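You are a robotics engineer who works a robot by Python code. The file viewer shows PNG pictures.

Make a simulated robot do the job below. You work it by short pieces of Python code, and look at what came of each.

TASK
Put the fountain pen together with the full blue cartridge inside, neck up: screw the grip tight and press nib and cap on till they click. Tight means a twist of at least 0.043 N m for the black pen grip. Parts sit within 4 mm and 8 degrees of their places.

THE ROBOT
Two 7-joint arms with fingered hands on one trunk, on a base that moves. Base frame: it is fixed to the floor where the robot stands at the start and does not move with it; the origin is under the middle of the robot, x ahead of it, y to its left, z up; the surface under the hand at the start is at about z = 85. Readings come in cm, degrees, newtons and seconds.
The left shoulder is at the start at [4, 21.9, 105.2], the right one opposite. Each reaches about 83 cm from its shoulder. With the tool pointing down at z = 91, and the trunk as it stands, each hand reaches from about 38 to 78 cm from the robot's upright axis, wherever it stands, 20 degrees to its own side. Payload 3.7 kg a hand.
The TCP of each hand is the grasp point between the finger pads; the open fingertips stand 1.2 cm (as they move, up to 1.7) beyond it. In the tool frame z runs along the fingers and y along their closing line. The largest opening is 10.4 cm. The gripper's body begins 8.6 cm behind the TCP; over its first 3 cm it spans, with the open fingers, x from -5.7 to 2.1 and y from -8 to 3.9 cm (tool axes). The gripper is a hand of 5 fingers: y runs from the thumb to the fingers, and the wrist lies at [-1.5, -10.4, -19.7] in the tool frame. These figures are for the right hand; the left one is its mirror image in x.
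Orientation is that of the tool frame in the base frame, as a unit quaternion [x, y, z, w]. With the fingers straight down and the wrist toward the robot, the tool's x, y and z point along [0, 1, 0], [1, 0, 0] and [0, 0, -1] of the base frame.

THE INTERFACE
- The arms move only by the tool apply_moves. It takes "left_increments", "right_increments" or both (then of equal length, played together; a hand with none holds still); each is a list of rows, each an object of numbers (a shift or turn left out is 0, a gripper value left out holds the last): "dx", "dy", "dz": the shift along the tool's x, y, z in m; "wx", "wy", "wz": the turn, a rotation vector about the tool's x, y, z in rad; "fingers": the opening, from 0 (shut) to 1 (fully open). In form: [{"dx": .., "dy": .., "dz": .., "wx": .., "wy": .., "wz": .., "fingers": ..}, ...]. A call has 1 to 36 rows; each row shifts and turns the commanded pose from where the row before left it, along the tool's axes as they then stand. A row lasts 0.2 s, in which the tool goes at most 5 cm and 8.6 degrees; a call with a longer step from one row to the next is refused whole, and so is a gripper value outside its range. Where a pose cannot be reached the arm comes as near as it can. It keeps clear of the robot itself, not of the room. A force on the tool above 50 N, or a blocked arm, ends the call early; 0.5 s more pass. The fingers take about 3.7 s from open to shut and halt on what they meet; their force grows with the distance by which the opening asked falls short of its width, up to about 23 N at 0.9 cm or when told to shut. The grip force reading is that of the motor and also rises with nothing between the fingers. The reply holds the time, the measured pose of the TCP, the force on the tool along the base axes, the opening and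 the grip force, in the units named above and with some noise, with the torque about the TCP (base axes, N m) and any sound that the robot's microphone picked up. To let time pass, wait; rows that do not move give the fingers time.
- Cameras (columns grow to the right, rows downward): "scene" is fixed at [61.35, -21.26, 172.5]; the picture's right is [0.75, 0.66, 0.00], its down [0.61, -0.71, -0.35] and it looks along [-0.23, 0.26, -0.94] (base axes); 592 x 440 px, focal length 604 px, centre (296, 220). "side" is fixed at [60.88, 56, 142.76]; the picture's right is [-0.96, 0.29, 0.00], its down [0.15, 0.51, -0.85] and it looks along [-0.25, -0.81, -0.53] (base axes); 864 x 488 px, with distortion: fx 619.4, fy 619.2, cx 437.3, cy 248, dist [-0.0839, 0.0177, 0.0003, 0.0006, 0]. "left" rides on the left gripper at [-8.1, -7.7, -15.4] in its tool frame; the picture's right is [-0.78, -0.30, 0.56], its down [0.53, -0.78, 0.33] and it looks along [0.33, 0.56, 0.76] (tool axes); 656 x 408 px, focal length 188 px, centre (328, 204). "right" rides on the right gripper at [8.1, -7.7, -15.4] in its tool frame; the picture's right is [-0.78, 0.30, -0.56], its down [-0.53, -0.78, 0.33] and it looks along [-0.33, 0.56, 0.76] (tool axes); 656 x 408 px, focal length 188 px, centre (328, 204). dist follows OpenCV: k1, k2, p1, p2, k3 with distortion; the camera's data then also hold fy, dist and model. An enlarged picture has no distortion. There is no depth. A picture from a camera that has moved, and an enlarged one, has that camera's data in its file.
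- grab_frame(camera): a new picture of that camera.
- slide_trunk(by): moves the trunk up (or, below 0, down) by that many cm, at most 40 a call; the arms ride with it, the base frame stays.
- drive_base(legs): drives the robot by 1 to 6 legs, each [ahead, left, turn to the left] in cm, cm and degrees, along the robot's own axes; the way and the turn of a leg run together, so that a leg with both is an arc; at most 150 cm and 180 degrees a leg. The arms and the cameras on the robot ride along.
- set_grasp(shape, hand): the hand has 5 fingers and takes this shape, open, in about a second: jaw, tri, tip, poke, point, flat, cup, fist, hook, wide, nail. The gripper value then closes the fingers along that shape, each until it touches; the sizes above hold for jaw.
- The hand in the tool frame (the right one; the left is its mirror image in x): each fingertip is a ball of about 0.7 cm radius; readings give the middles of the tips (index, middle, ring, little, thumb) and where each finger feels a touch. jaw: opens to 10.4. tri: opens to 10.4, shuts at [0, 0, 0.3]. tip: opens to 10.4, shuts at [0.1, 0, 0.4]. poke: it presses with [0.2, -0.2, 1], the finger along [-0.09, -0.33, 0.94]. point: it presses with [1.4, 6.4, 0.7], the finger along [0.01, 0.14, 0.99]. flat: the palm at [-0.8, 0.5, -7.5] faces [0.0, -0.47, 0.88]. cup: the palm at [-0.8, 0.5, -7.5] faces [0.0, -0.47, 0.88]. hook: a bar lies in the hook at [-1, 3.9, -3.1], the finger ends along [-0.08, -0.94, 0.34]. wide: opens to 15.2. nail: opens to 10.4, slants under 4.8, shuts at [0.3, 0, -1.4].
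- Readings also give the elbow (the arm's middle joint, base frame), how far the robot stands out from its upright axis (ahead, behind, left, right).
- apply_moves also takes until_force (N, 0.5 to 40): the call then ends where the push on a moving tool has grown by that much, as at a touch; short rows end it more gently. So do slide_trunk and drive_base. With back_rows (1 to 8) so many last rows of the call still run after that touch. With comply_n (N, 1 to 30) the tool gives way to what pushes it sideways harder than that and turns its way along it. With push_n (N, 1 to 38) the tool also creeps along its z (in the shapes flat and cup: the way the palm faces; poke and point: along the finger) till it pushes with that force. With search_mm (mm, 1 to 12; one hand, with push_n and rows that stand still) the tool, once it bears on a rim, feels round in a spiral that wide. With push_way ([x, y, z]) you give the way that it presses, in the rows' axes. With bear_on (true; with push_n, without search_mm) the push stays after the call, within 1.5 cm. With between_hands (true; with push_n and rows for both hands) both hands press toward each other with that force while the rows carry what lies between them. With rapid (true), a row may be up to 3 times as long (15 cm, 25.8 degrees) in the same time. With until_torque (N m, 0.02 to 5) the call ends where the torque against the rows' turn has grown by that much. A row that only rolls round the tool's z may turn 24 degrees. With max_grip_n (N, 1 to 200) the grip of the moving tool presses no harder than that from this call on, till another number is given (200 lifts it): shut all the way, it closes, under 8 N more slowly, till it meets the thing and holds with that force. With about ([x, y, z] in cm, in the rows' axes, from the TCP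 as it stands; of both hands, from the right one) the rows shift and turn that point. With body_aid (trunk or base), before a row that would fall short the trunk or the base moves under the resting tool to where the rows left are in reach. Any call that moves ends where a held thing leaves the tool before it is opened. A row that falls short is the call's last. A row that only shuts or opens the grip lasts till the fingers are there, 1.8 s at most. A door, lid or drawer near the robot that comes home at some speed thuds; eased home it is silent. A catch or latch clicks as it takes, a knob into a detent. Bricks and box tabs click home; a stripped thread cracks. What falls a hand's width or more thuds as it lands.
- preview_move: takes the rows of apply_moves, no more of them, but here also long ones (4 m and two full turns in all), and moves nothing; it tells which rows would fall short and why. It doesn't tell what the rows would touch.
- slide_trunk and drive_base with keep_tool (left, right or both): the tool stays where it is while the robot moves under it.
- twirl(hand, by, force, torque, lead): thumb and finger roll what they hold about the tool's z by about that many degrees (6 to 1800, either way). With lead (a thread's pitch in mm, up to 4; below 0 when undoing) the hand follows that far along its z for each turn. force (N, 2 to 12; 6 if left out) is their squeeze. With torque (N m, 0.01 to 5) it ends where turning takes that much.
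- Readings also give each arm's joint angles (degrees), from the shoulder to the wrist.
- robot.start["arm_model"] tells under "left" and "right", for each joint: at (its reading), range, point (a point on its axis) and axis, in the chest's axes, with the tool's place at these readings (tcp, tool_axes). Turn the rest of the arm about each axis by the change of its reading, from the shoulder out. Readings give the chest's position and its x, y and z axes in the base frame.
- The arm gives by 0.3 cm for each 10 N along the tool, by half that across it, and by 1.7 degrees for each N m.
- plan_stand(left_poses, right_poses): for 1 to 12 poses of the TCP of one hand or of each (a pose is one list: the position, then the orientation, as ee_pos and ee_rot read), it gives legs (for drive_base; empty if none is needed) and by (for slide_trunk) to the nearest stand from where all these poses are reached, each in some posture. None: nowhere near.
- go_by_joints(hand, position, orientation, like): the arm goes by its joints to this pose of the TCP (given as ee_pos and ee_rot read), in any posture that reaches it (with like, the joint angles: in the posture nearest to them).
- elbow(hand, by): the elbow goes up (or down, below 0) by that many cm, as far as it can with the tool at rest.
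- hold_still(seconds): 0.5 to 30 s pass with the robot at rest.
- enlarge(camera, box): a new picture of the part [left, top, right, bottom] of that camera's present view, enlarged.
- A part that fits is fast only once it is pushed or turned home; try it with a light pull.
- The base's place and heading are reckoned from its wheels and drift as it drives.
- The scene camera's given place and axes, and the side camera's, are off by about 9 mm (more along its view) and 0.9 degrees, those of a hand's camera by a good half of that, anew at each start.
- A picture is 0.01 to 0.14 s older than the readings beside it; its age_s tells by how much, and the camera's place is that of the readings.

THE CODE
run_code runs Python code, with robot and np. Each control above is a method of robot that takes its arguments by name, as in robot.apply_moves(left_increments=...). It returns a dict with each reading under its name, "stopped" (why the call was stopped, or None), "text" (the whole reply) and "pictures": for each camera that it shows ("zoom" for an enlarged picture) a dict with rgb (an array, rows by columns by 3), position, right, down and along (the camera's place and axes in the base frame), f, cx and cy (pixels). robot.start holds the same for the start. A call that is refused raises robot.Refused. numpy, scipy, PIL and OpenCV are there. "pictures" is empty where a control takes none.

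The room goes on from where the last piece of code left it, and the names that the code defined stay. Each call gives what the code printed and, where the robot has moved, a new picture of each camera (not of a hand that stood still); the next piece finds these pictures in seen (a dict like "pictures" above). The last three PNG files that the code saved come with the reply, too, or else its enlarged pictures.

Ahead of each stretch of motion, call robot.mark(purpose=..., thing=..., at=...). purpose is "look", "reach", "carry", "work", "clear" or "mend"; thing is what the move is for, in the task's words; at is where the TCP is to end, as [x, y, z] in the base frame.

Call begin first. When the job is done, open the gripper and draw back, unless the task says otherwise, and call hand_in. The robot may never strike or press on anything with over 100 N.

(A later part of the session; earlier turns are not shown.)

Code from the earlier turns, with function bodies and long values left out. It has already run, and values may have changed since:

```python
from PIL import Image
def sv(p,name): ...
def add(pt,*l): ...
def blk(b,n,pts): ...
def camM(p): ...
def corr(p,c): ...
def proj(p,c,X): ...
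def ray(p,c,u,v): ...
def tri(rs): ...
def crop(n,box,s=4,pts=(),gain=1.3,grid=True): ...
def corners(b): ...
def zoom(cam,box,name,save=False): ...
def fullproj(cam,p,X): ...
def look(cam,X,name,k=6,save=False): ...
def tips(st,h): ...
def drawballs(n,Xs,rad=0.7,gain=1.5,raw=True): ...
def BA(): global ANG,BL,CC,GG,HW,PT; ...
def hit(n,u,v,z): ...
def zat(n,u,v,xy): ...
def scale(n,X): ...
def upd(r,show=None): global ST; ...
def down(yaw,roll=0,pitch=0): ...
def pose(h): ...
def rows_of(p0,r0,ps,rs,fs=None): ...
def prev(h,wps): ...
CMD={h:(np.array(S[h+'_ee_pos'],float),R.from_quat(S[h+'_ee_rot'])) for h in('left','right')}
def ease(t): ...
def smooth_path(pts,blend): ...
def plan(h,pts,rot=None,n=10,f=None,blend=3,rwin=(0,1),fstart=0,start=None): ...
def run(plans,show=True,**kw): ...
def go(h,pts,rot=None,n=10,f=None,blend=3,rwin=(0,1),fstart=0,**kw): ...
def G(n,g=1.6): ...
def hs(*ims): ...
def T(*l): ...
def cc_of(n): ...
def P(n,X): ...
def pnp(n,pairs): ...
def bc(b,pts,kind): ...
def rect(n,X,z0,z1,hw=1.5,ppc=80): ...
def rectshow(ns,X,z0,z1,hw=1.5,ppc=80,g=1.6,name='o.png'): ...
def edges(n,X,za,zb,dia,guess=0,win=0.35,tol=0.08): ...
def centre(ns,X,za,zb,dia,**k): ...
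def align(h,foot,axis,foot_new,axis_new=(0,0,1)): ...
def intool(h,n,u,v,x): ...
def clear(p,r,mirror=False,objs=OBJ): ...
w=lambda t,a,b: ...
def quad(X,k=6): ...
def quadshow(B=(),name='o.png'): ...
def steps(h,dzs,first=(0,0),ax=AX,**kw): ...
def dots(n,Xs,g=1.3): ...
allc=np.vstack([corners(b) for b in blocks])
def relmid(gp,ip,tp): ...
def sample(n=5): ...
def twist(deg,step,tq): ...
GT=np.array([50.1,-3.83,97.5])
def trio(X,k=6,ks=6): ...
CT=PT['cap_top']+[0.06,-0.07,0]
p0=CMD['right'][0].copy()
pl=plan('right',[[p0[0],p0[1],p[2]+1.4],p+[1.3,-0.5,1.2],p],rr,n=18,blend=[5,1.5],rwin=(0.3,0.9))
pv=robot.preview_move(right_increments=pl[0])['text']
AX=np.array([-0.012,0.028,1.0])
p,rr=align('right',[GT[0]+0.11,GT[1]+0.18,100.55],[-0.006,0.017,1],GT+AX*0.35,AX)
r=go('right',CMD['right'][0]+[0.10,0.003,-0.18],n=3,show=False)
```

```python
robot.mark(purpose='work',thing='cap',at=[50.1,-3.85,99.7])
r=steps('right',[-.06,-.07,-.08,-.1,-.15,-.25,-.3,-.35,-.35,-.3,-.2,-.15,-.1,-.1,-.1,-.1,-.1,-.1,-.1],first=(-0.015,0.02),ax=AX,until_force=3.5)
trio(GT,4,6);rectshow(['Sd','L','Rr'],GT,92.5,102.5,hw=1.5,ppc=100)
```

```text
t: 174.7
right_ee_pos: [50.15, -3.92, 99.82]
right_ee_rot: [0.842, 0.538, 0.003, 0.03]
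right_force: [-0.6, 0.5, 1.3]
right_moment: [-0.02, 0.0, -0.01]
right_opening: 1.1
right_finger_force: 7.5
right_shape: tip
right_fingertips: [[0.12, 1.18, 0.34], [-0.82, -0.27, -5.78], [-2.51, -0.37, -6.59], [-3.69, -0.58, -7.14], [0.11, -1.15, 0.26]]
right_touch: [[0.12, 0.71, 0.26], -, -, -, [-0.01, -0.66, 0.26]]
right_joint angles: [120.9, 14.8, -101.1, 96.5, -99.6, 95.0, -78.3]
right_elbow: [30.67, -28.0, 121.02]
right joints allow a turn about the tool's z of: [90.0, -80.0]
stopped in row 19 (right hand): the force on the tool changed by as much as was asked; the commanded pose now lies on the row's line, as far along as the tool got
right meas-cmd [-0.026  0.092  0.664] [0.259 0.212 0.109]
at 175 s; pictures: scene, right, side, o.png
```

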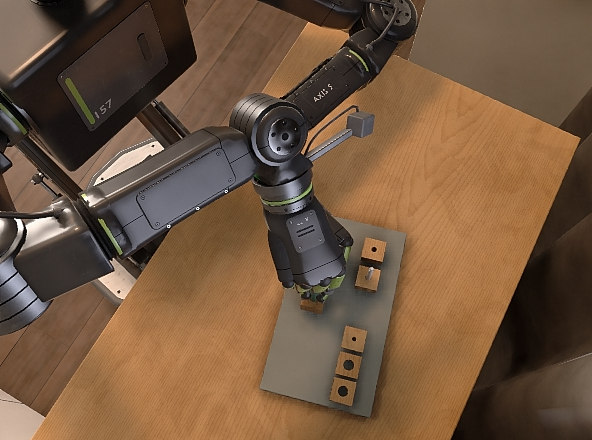

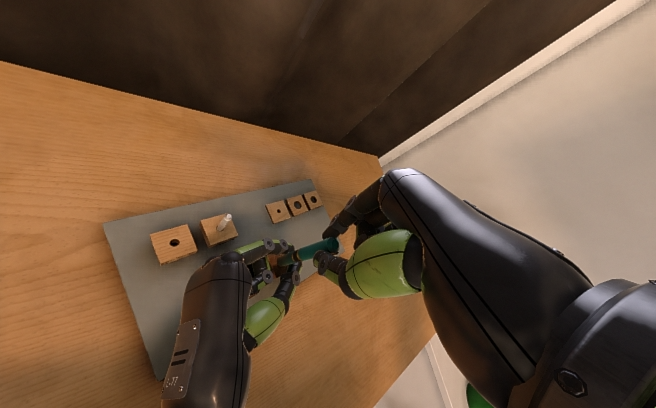

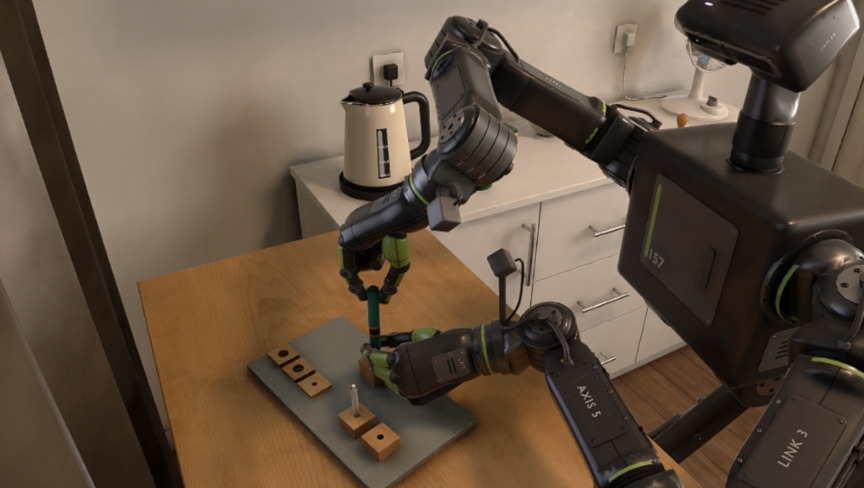

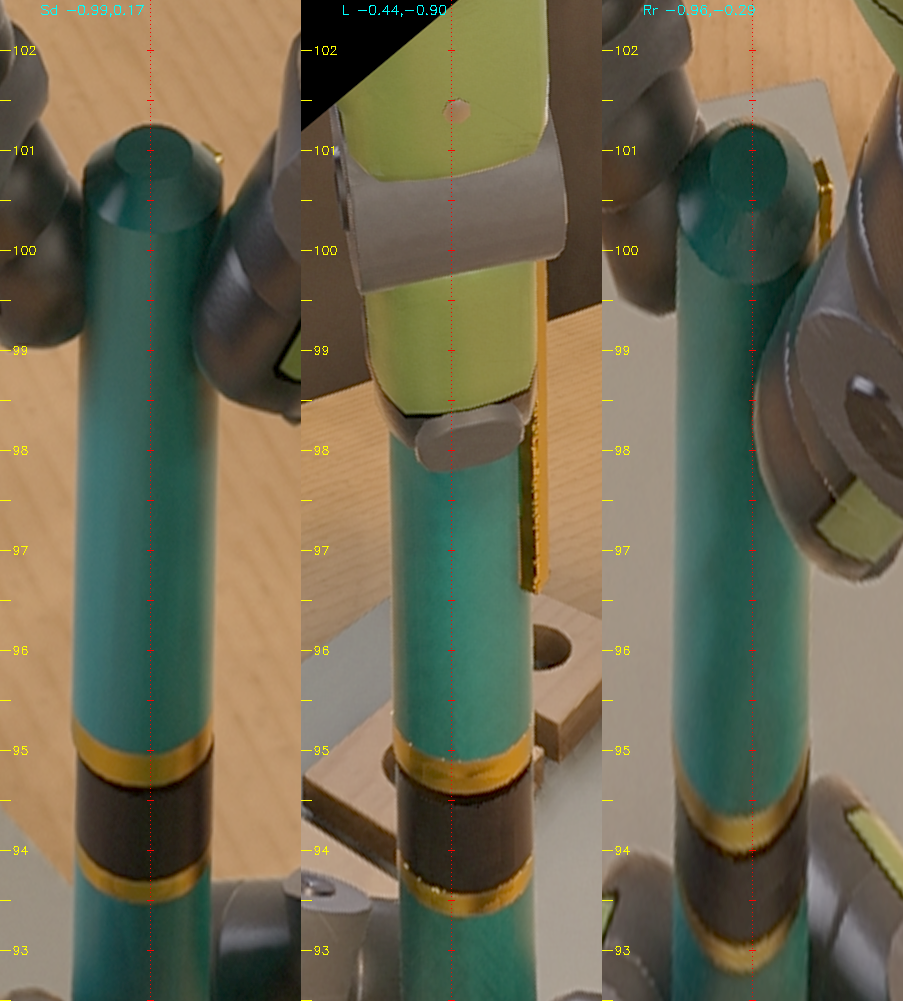

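```python
r=steps('right',[-.06]*12,ax=AX,until_force=8,max_grip_n=9.5);print(r['left_force'])
trio(GT,4,6);rectshow(['Sd','L','Rr'],GT,92.5,102.5,hw=1.5,ppc=100)
```

```text
t: 177.4
right_ee_pos: [50.12, -4.01, 99.52]
right_ee_rot: [0.842, 0.538, 0.006, 0.031]
right_force: [-0.3, 1.4, 10.3]
right_moment: [-0.05, 0.02, 0.01]
right_opening: 0.92
right_finger_force: 9.7
right_shape: tip
right_fingertips: [[0.07, 1.23, 0.44], [-0.78, -0.34, -5.9], [-2.51, -0.37, -6.59], [-3.69, -0.58, -7.14], [0.15, -1.09, 0.33]]
right_touch: [[0.14, 0.7, 0.4], -, -, -, [0.06, -0.56, 0.31]]
right_joint angles: [120.6, 14.9, -101.3, 96.7, -100.1, 94.7, -77.9]
right_elbow: [31.17, -28.32, 120.76]
right joints allow a turn about the tool's z of: [90.0, -80.0]
heard: snap
right meas-cmd [-0.06   0.011  0.694] [ 0.347 -0.14   0.12 ]
[2.1, -3.3, 1.0]
at 177 s; pictures: scene, side, o.png
```

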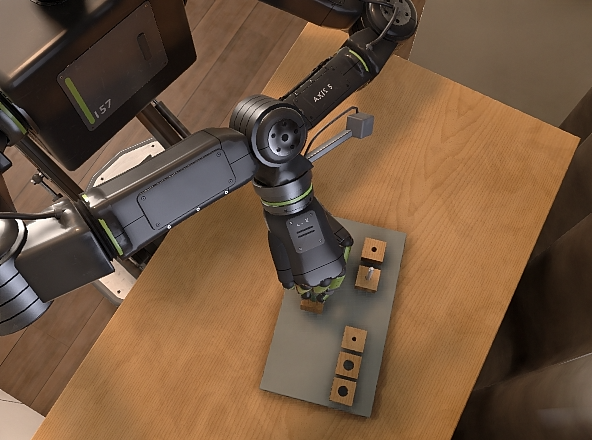

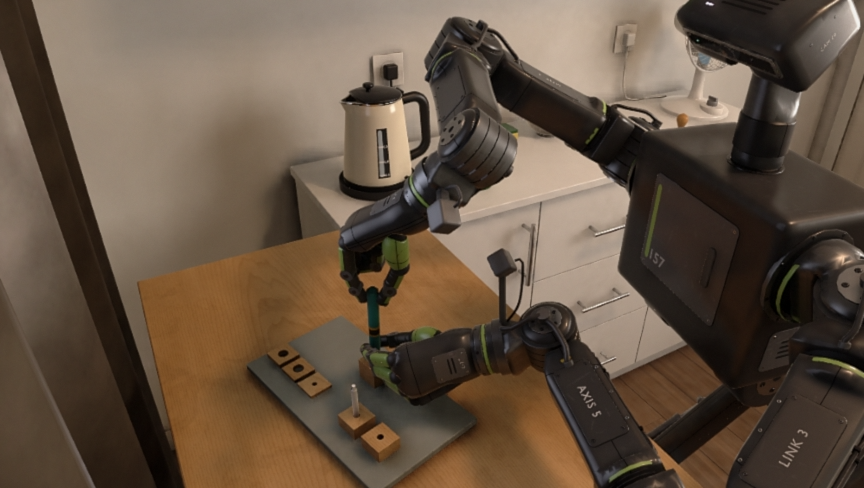

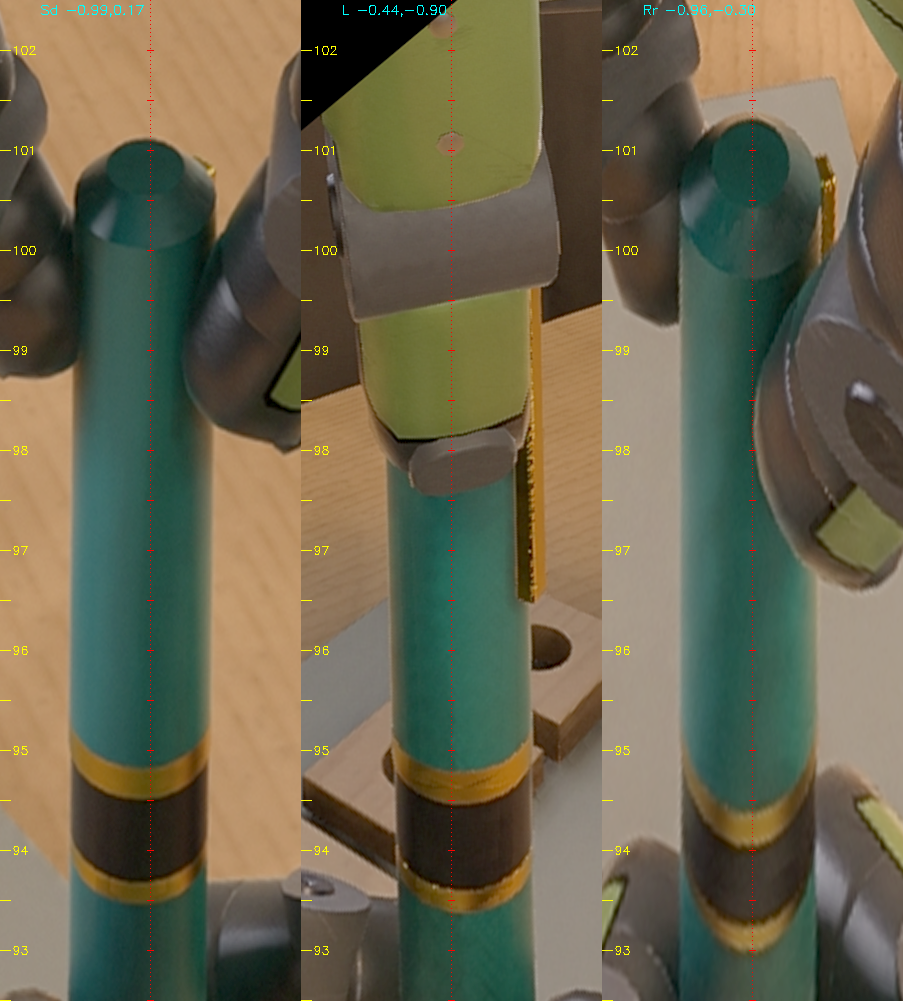

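```python
r=steps('right',[.15,.15,.15,.1,.07,0,0,0],ax=AX);print(r.get('left_mean force'))
trio(GT,4,6);rectshow(['Sd','L','Rr'],GT,92.5,102.5,hw=1.5,ppc=100)
```

```text
t: 179.4
right_ee_pos: [50.11, -3.99, 99.7]
right_ee_rot: [0.843, 0.537, 0.003, 0.031]
right_force: [0.0, 0.1, 3.2]
right_mean force: [-0.28, 0.38, 2.01]
right_moment: [-0.03, 0.03, -0.03]
right_opening: 0.77
right_finger_force: 9.2
right_shape: tip
right_fingertips: [[0.17, 0.98, 0.43], [-0.78, -0.34, -5.9], [-2.51, -0.37, -6.59], [-3.69, -0.58, -7.14], [0.07, -1.26, 0.25]]
right_touch: [[0.14, 0.76, 0.37], -, -, -, [-0.03, -0.7, 0.46]]
right_joint angles: [120.8, 14.8, -101.1, 96.5, -99.7, 95.0, -78.2]
right_elbow: [31.25, -28.15, 120.57]
right joints allow a turn about the tool's z of: [90.0, -80.0]
right meas-cmd [-0.063  0.014  0.254] [ 0.166  0.147 -0.05 ]
[1.49, -2.42, -0.02]
at 179 s; pictures: scene, side, o.png
```

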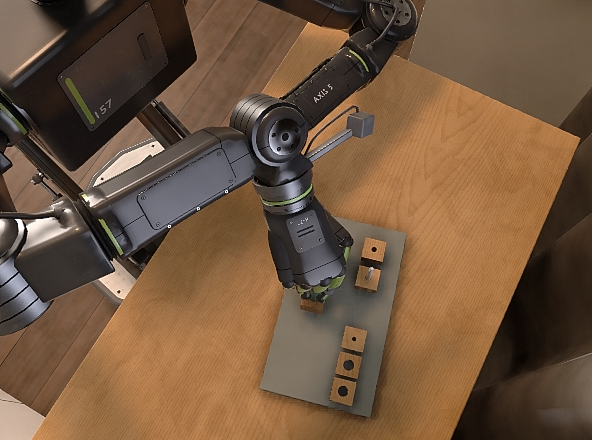

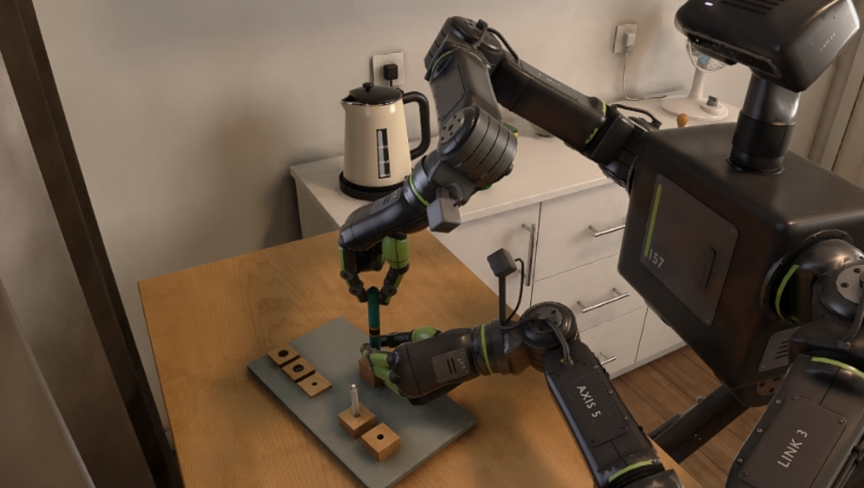

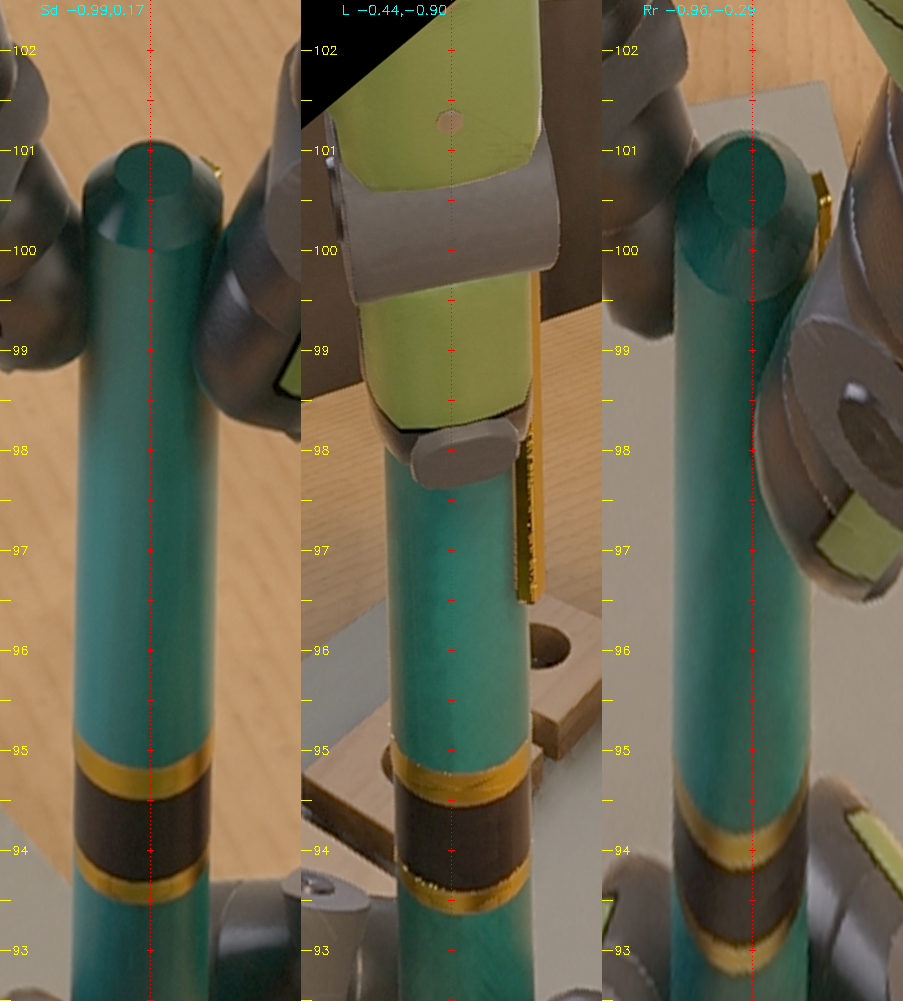

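```python
r=steps('right',[.1,.1,.07,0,0,0],ax=AX);print(r.get('left_mean force'))
trio(GT,4,6);rectshow(['Sd','L','Rr'],GT,92.5,102.5,hw=1.5,ppc=100)
```

```text
t: 180.6
right_ee_pos: [50.16, -4.0, 99.8]
right_ee_rot: [0.842, 0.538, 0.002, 0.031]
right_force: [0.6, -0.5, -2.7]
right_mean force: [-0.27, -0.42, -1.8]
right_moment: [0.03, 0.02, -0.01]
right_opening: 0.93
right_finger_force: 9.4
right_shape: tip
right_fingertips: [[0.15, 1.13, 0.37], [-0.78, -0.34, -5.9], [-2.51, -0.37, -6.59], [-3.69, -0.58, -7.14], [0.07, -1.26, 0.25]]
right_touch: [[0.15, 0.69, 0.42], -, -, -, [0.09, -0.75, 0.29]]
right_joint angles: [120.9, 14.8, -101.0, 96.5, -99.6, 95.1, -78.3]
right_elbow: [30.95, -28.23, 120.85]
right joints allow a turn about the tool's z of: [90.0, -80.0]
right meas-cmd [-0.01  -0.004  0.084] [0.1   0.247 0.104]
[1.2, -1.45, 0.44]
at 181 s; pictures: scene, side, o.png
```

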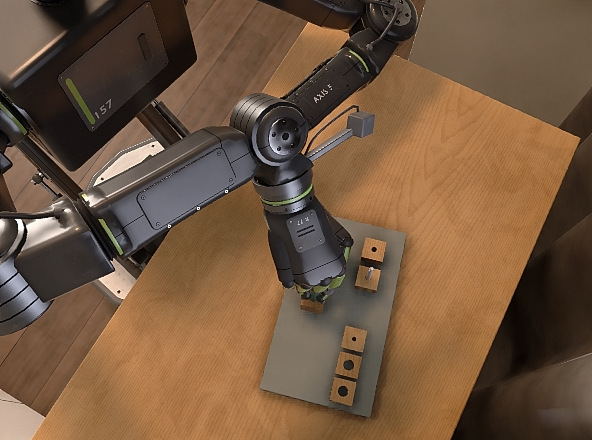

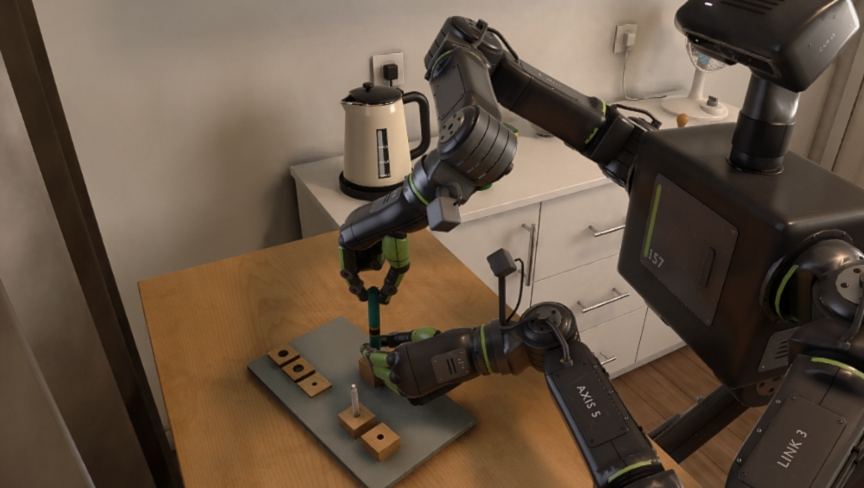

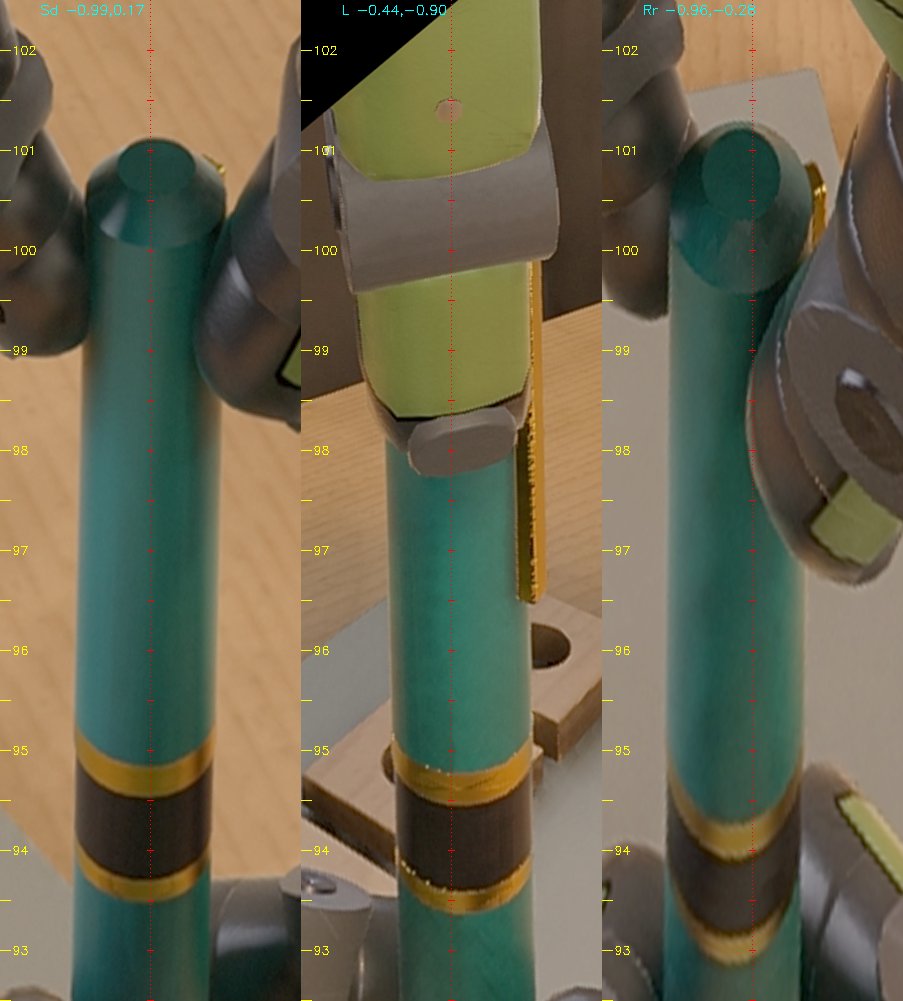

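```python
robot.mark(purpose='clear',thing='fountain pen',at=[47,-17,111])
pr,pl_=CMD['right'][0].copy(),CMD['left'][0].copy()
A=plan('right',[pr+[0,0,6.5],[47,-17,111]],down(0),n=15,f=0.4,blend=3,rwin=(0.25,1))
B=plan('left',[pl_+[-2.2,3.8,3.2],[45,7,102]],down(20,-50),n=15,f=0.33,blend=2,rwin=(0.35,1))
A=([{'fingers':0.3}]*4+A[0],A[1]);B=([{'dx':0.0}]+[{'fingers':0.3}]*4+B[0],B[1])
n=max(len(A[0]),len(B[0]))
pv=robot.preview_move(right_increments=A[0]+[{'dx':0.0}]*(n-len(A[0])),left_increments=B[0])['text'];print(pv)
if pv.startswith('every'):
    r=run({'right':A,'left':B})
    look('side',[50.2,-4.1,94],'Sd',4.5);look('left',[50.2,-4.1,95],'L',2.5);look('right',[50.2,-4.1,95],'Rr',4)
    rectshow(['Sd','L','Rr'],np.array([50.2,-4.12,0]),88,102,hw=1.8,ppc=65)
    zoom('scene',[250,205,420,425],'fin');Image.fromarray(hs(G('Sd',1.3),dots('fin',allc))).save('o2.png')
```

```text
every row is in reach
left fingertips at the last pose, as now bent (base frame): [[46.1, 6.9, 101.8], [43.2, 11.6, 105.0], [42.4, 12.9, 104.2], [41.9, 14.0, 103.6], [44.2, 6.3, 101.8]]
right fingertips at the last pose, as now bent (base frame): [[48.1, -16.9, 110.8], [46.7, -17.8, 117.1], [46.6, -19.5, 117.8], [46.4, -20.7, 118.3], [45.8, -16.9, 110.9]]
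t: 186.6
left_ee_pos: [45.16, 7.03, 101.94]
left_ee_rot: [0.519, 0.741, -0.243, 0.35]
left_force: [-0.5, -0.2, 0.7]
left_moment: [0.0, 0.04, 0.02]
left_opening: 3.45
left_finger_force: 0.1
left_shape: tip
left_fingertips: [[0.02, 2.45, 0.43], [0.87, -0.35, -4.67], [2.49, -0.69, -5.65], [3.57, -0.82, -6.2], [-0.01, -2.5, 0.25]]
left_joint angles: [86.1, 52.8, -65.4, 134.9, 53.9, -73.3, 121.6]
left_elbow: [24.48, 46.26, 104.76]
right_ee_pos: [46.99, -16.93, 111.36]
right_ee_rot: [0.708, 0.706, 0.002, -0.003]
right_force: [-0.4, 0.6, -0.9]
right_moment: [0.02, -0.02, -0.02]
right_opening: 3.92
right_finger_force: 0.1
right_shape: tip
right_fingertips: [[-0.01, 2.75, 0.43], [-0.92, -0.38, -4.79], [-2.51, -0.56, -5.6], [-3.56, -0.78, -6.23], [-0.02, -2.86, 0.29]]
right_joint angles: [127.6, 43.6, -88.6, 101.8, -89.2, 91.6, -121.6]
right_elbow: [23.17, -42.24, 120.13]
left joints allow a turn about the tool's z of: [60.0, -70.0]
right joints allow a turn about the tool's z of: [110.0, -40.0]
right meas-cmd [-0.01  0.07  0.36] [ 0.405  0.081 -0.162]
left meas-cmd [ 0.16  0.03 -0.06] [-0.35  -0.321  0.07 ]
at 187 s; pictures: scene, right, left, side, o.png, o2.png
```

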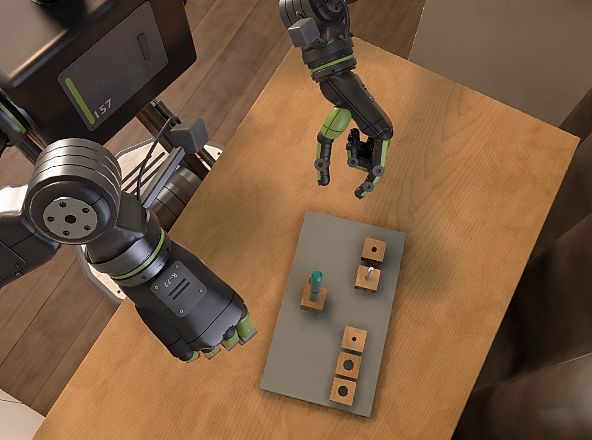

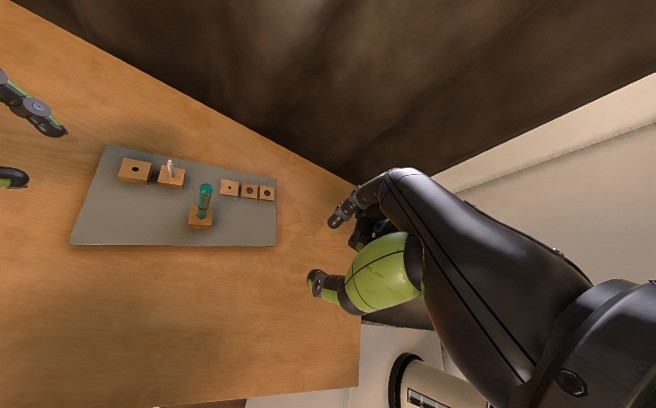

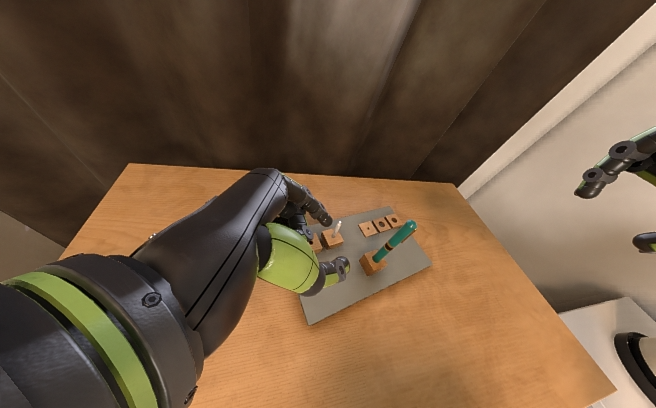

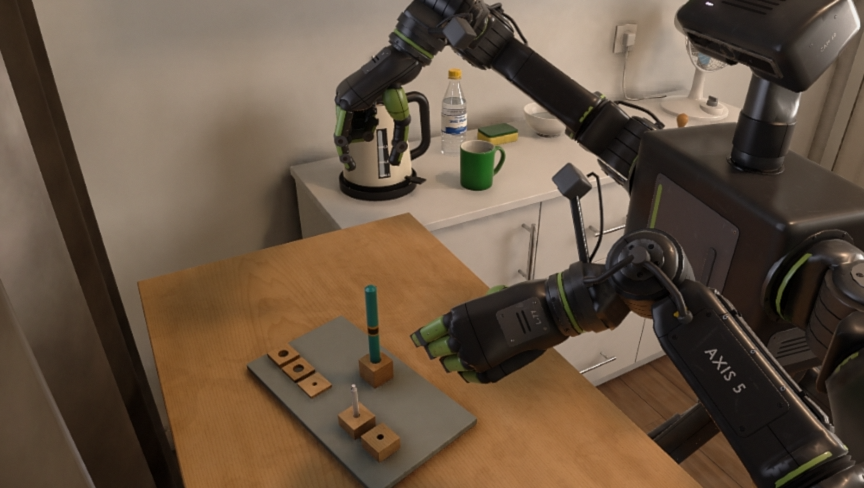

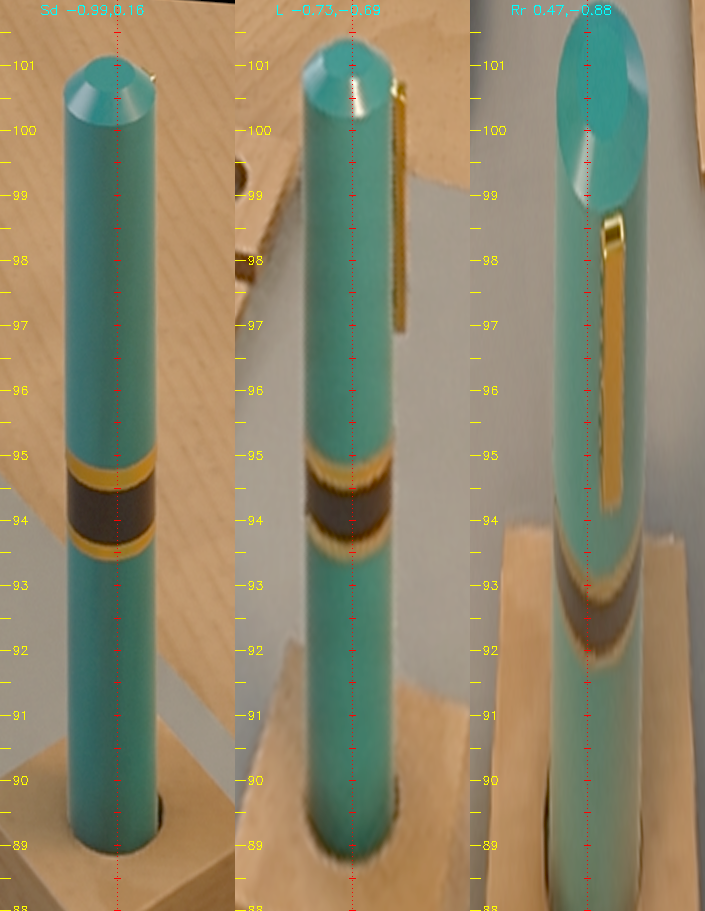

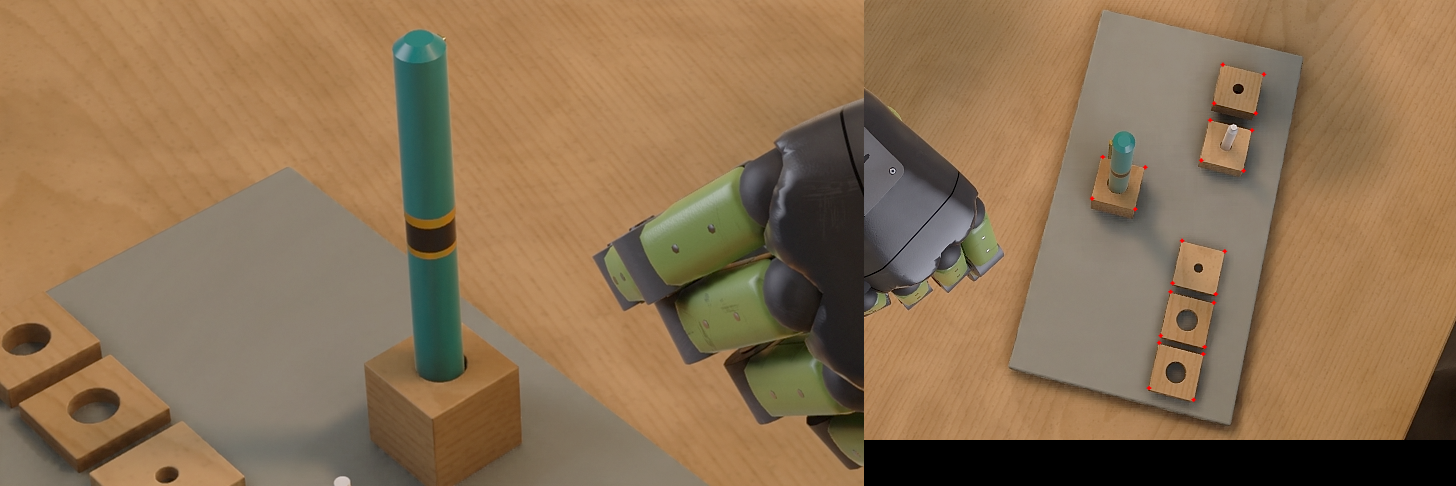

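Request:
hand_in()

```text
Handed in.
```

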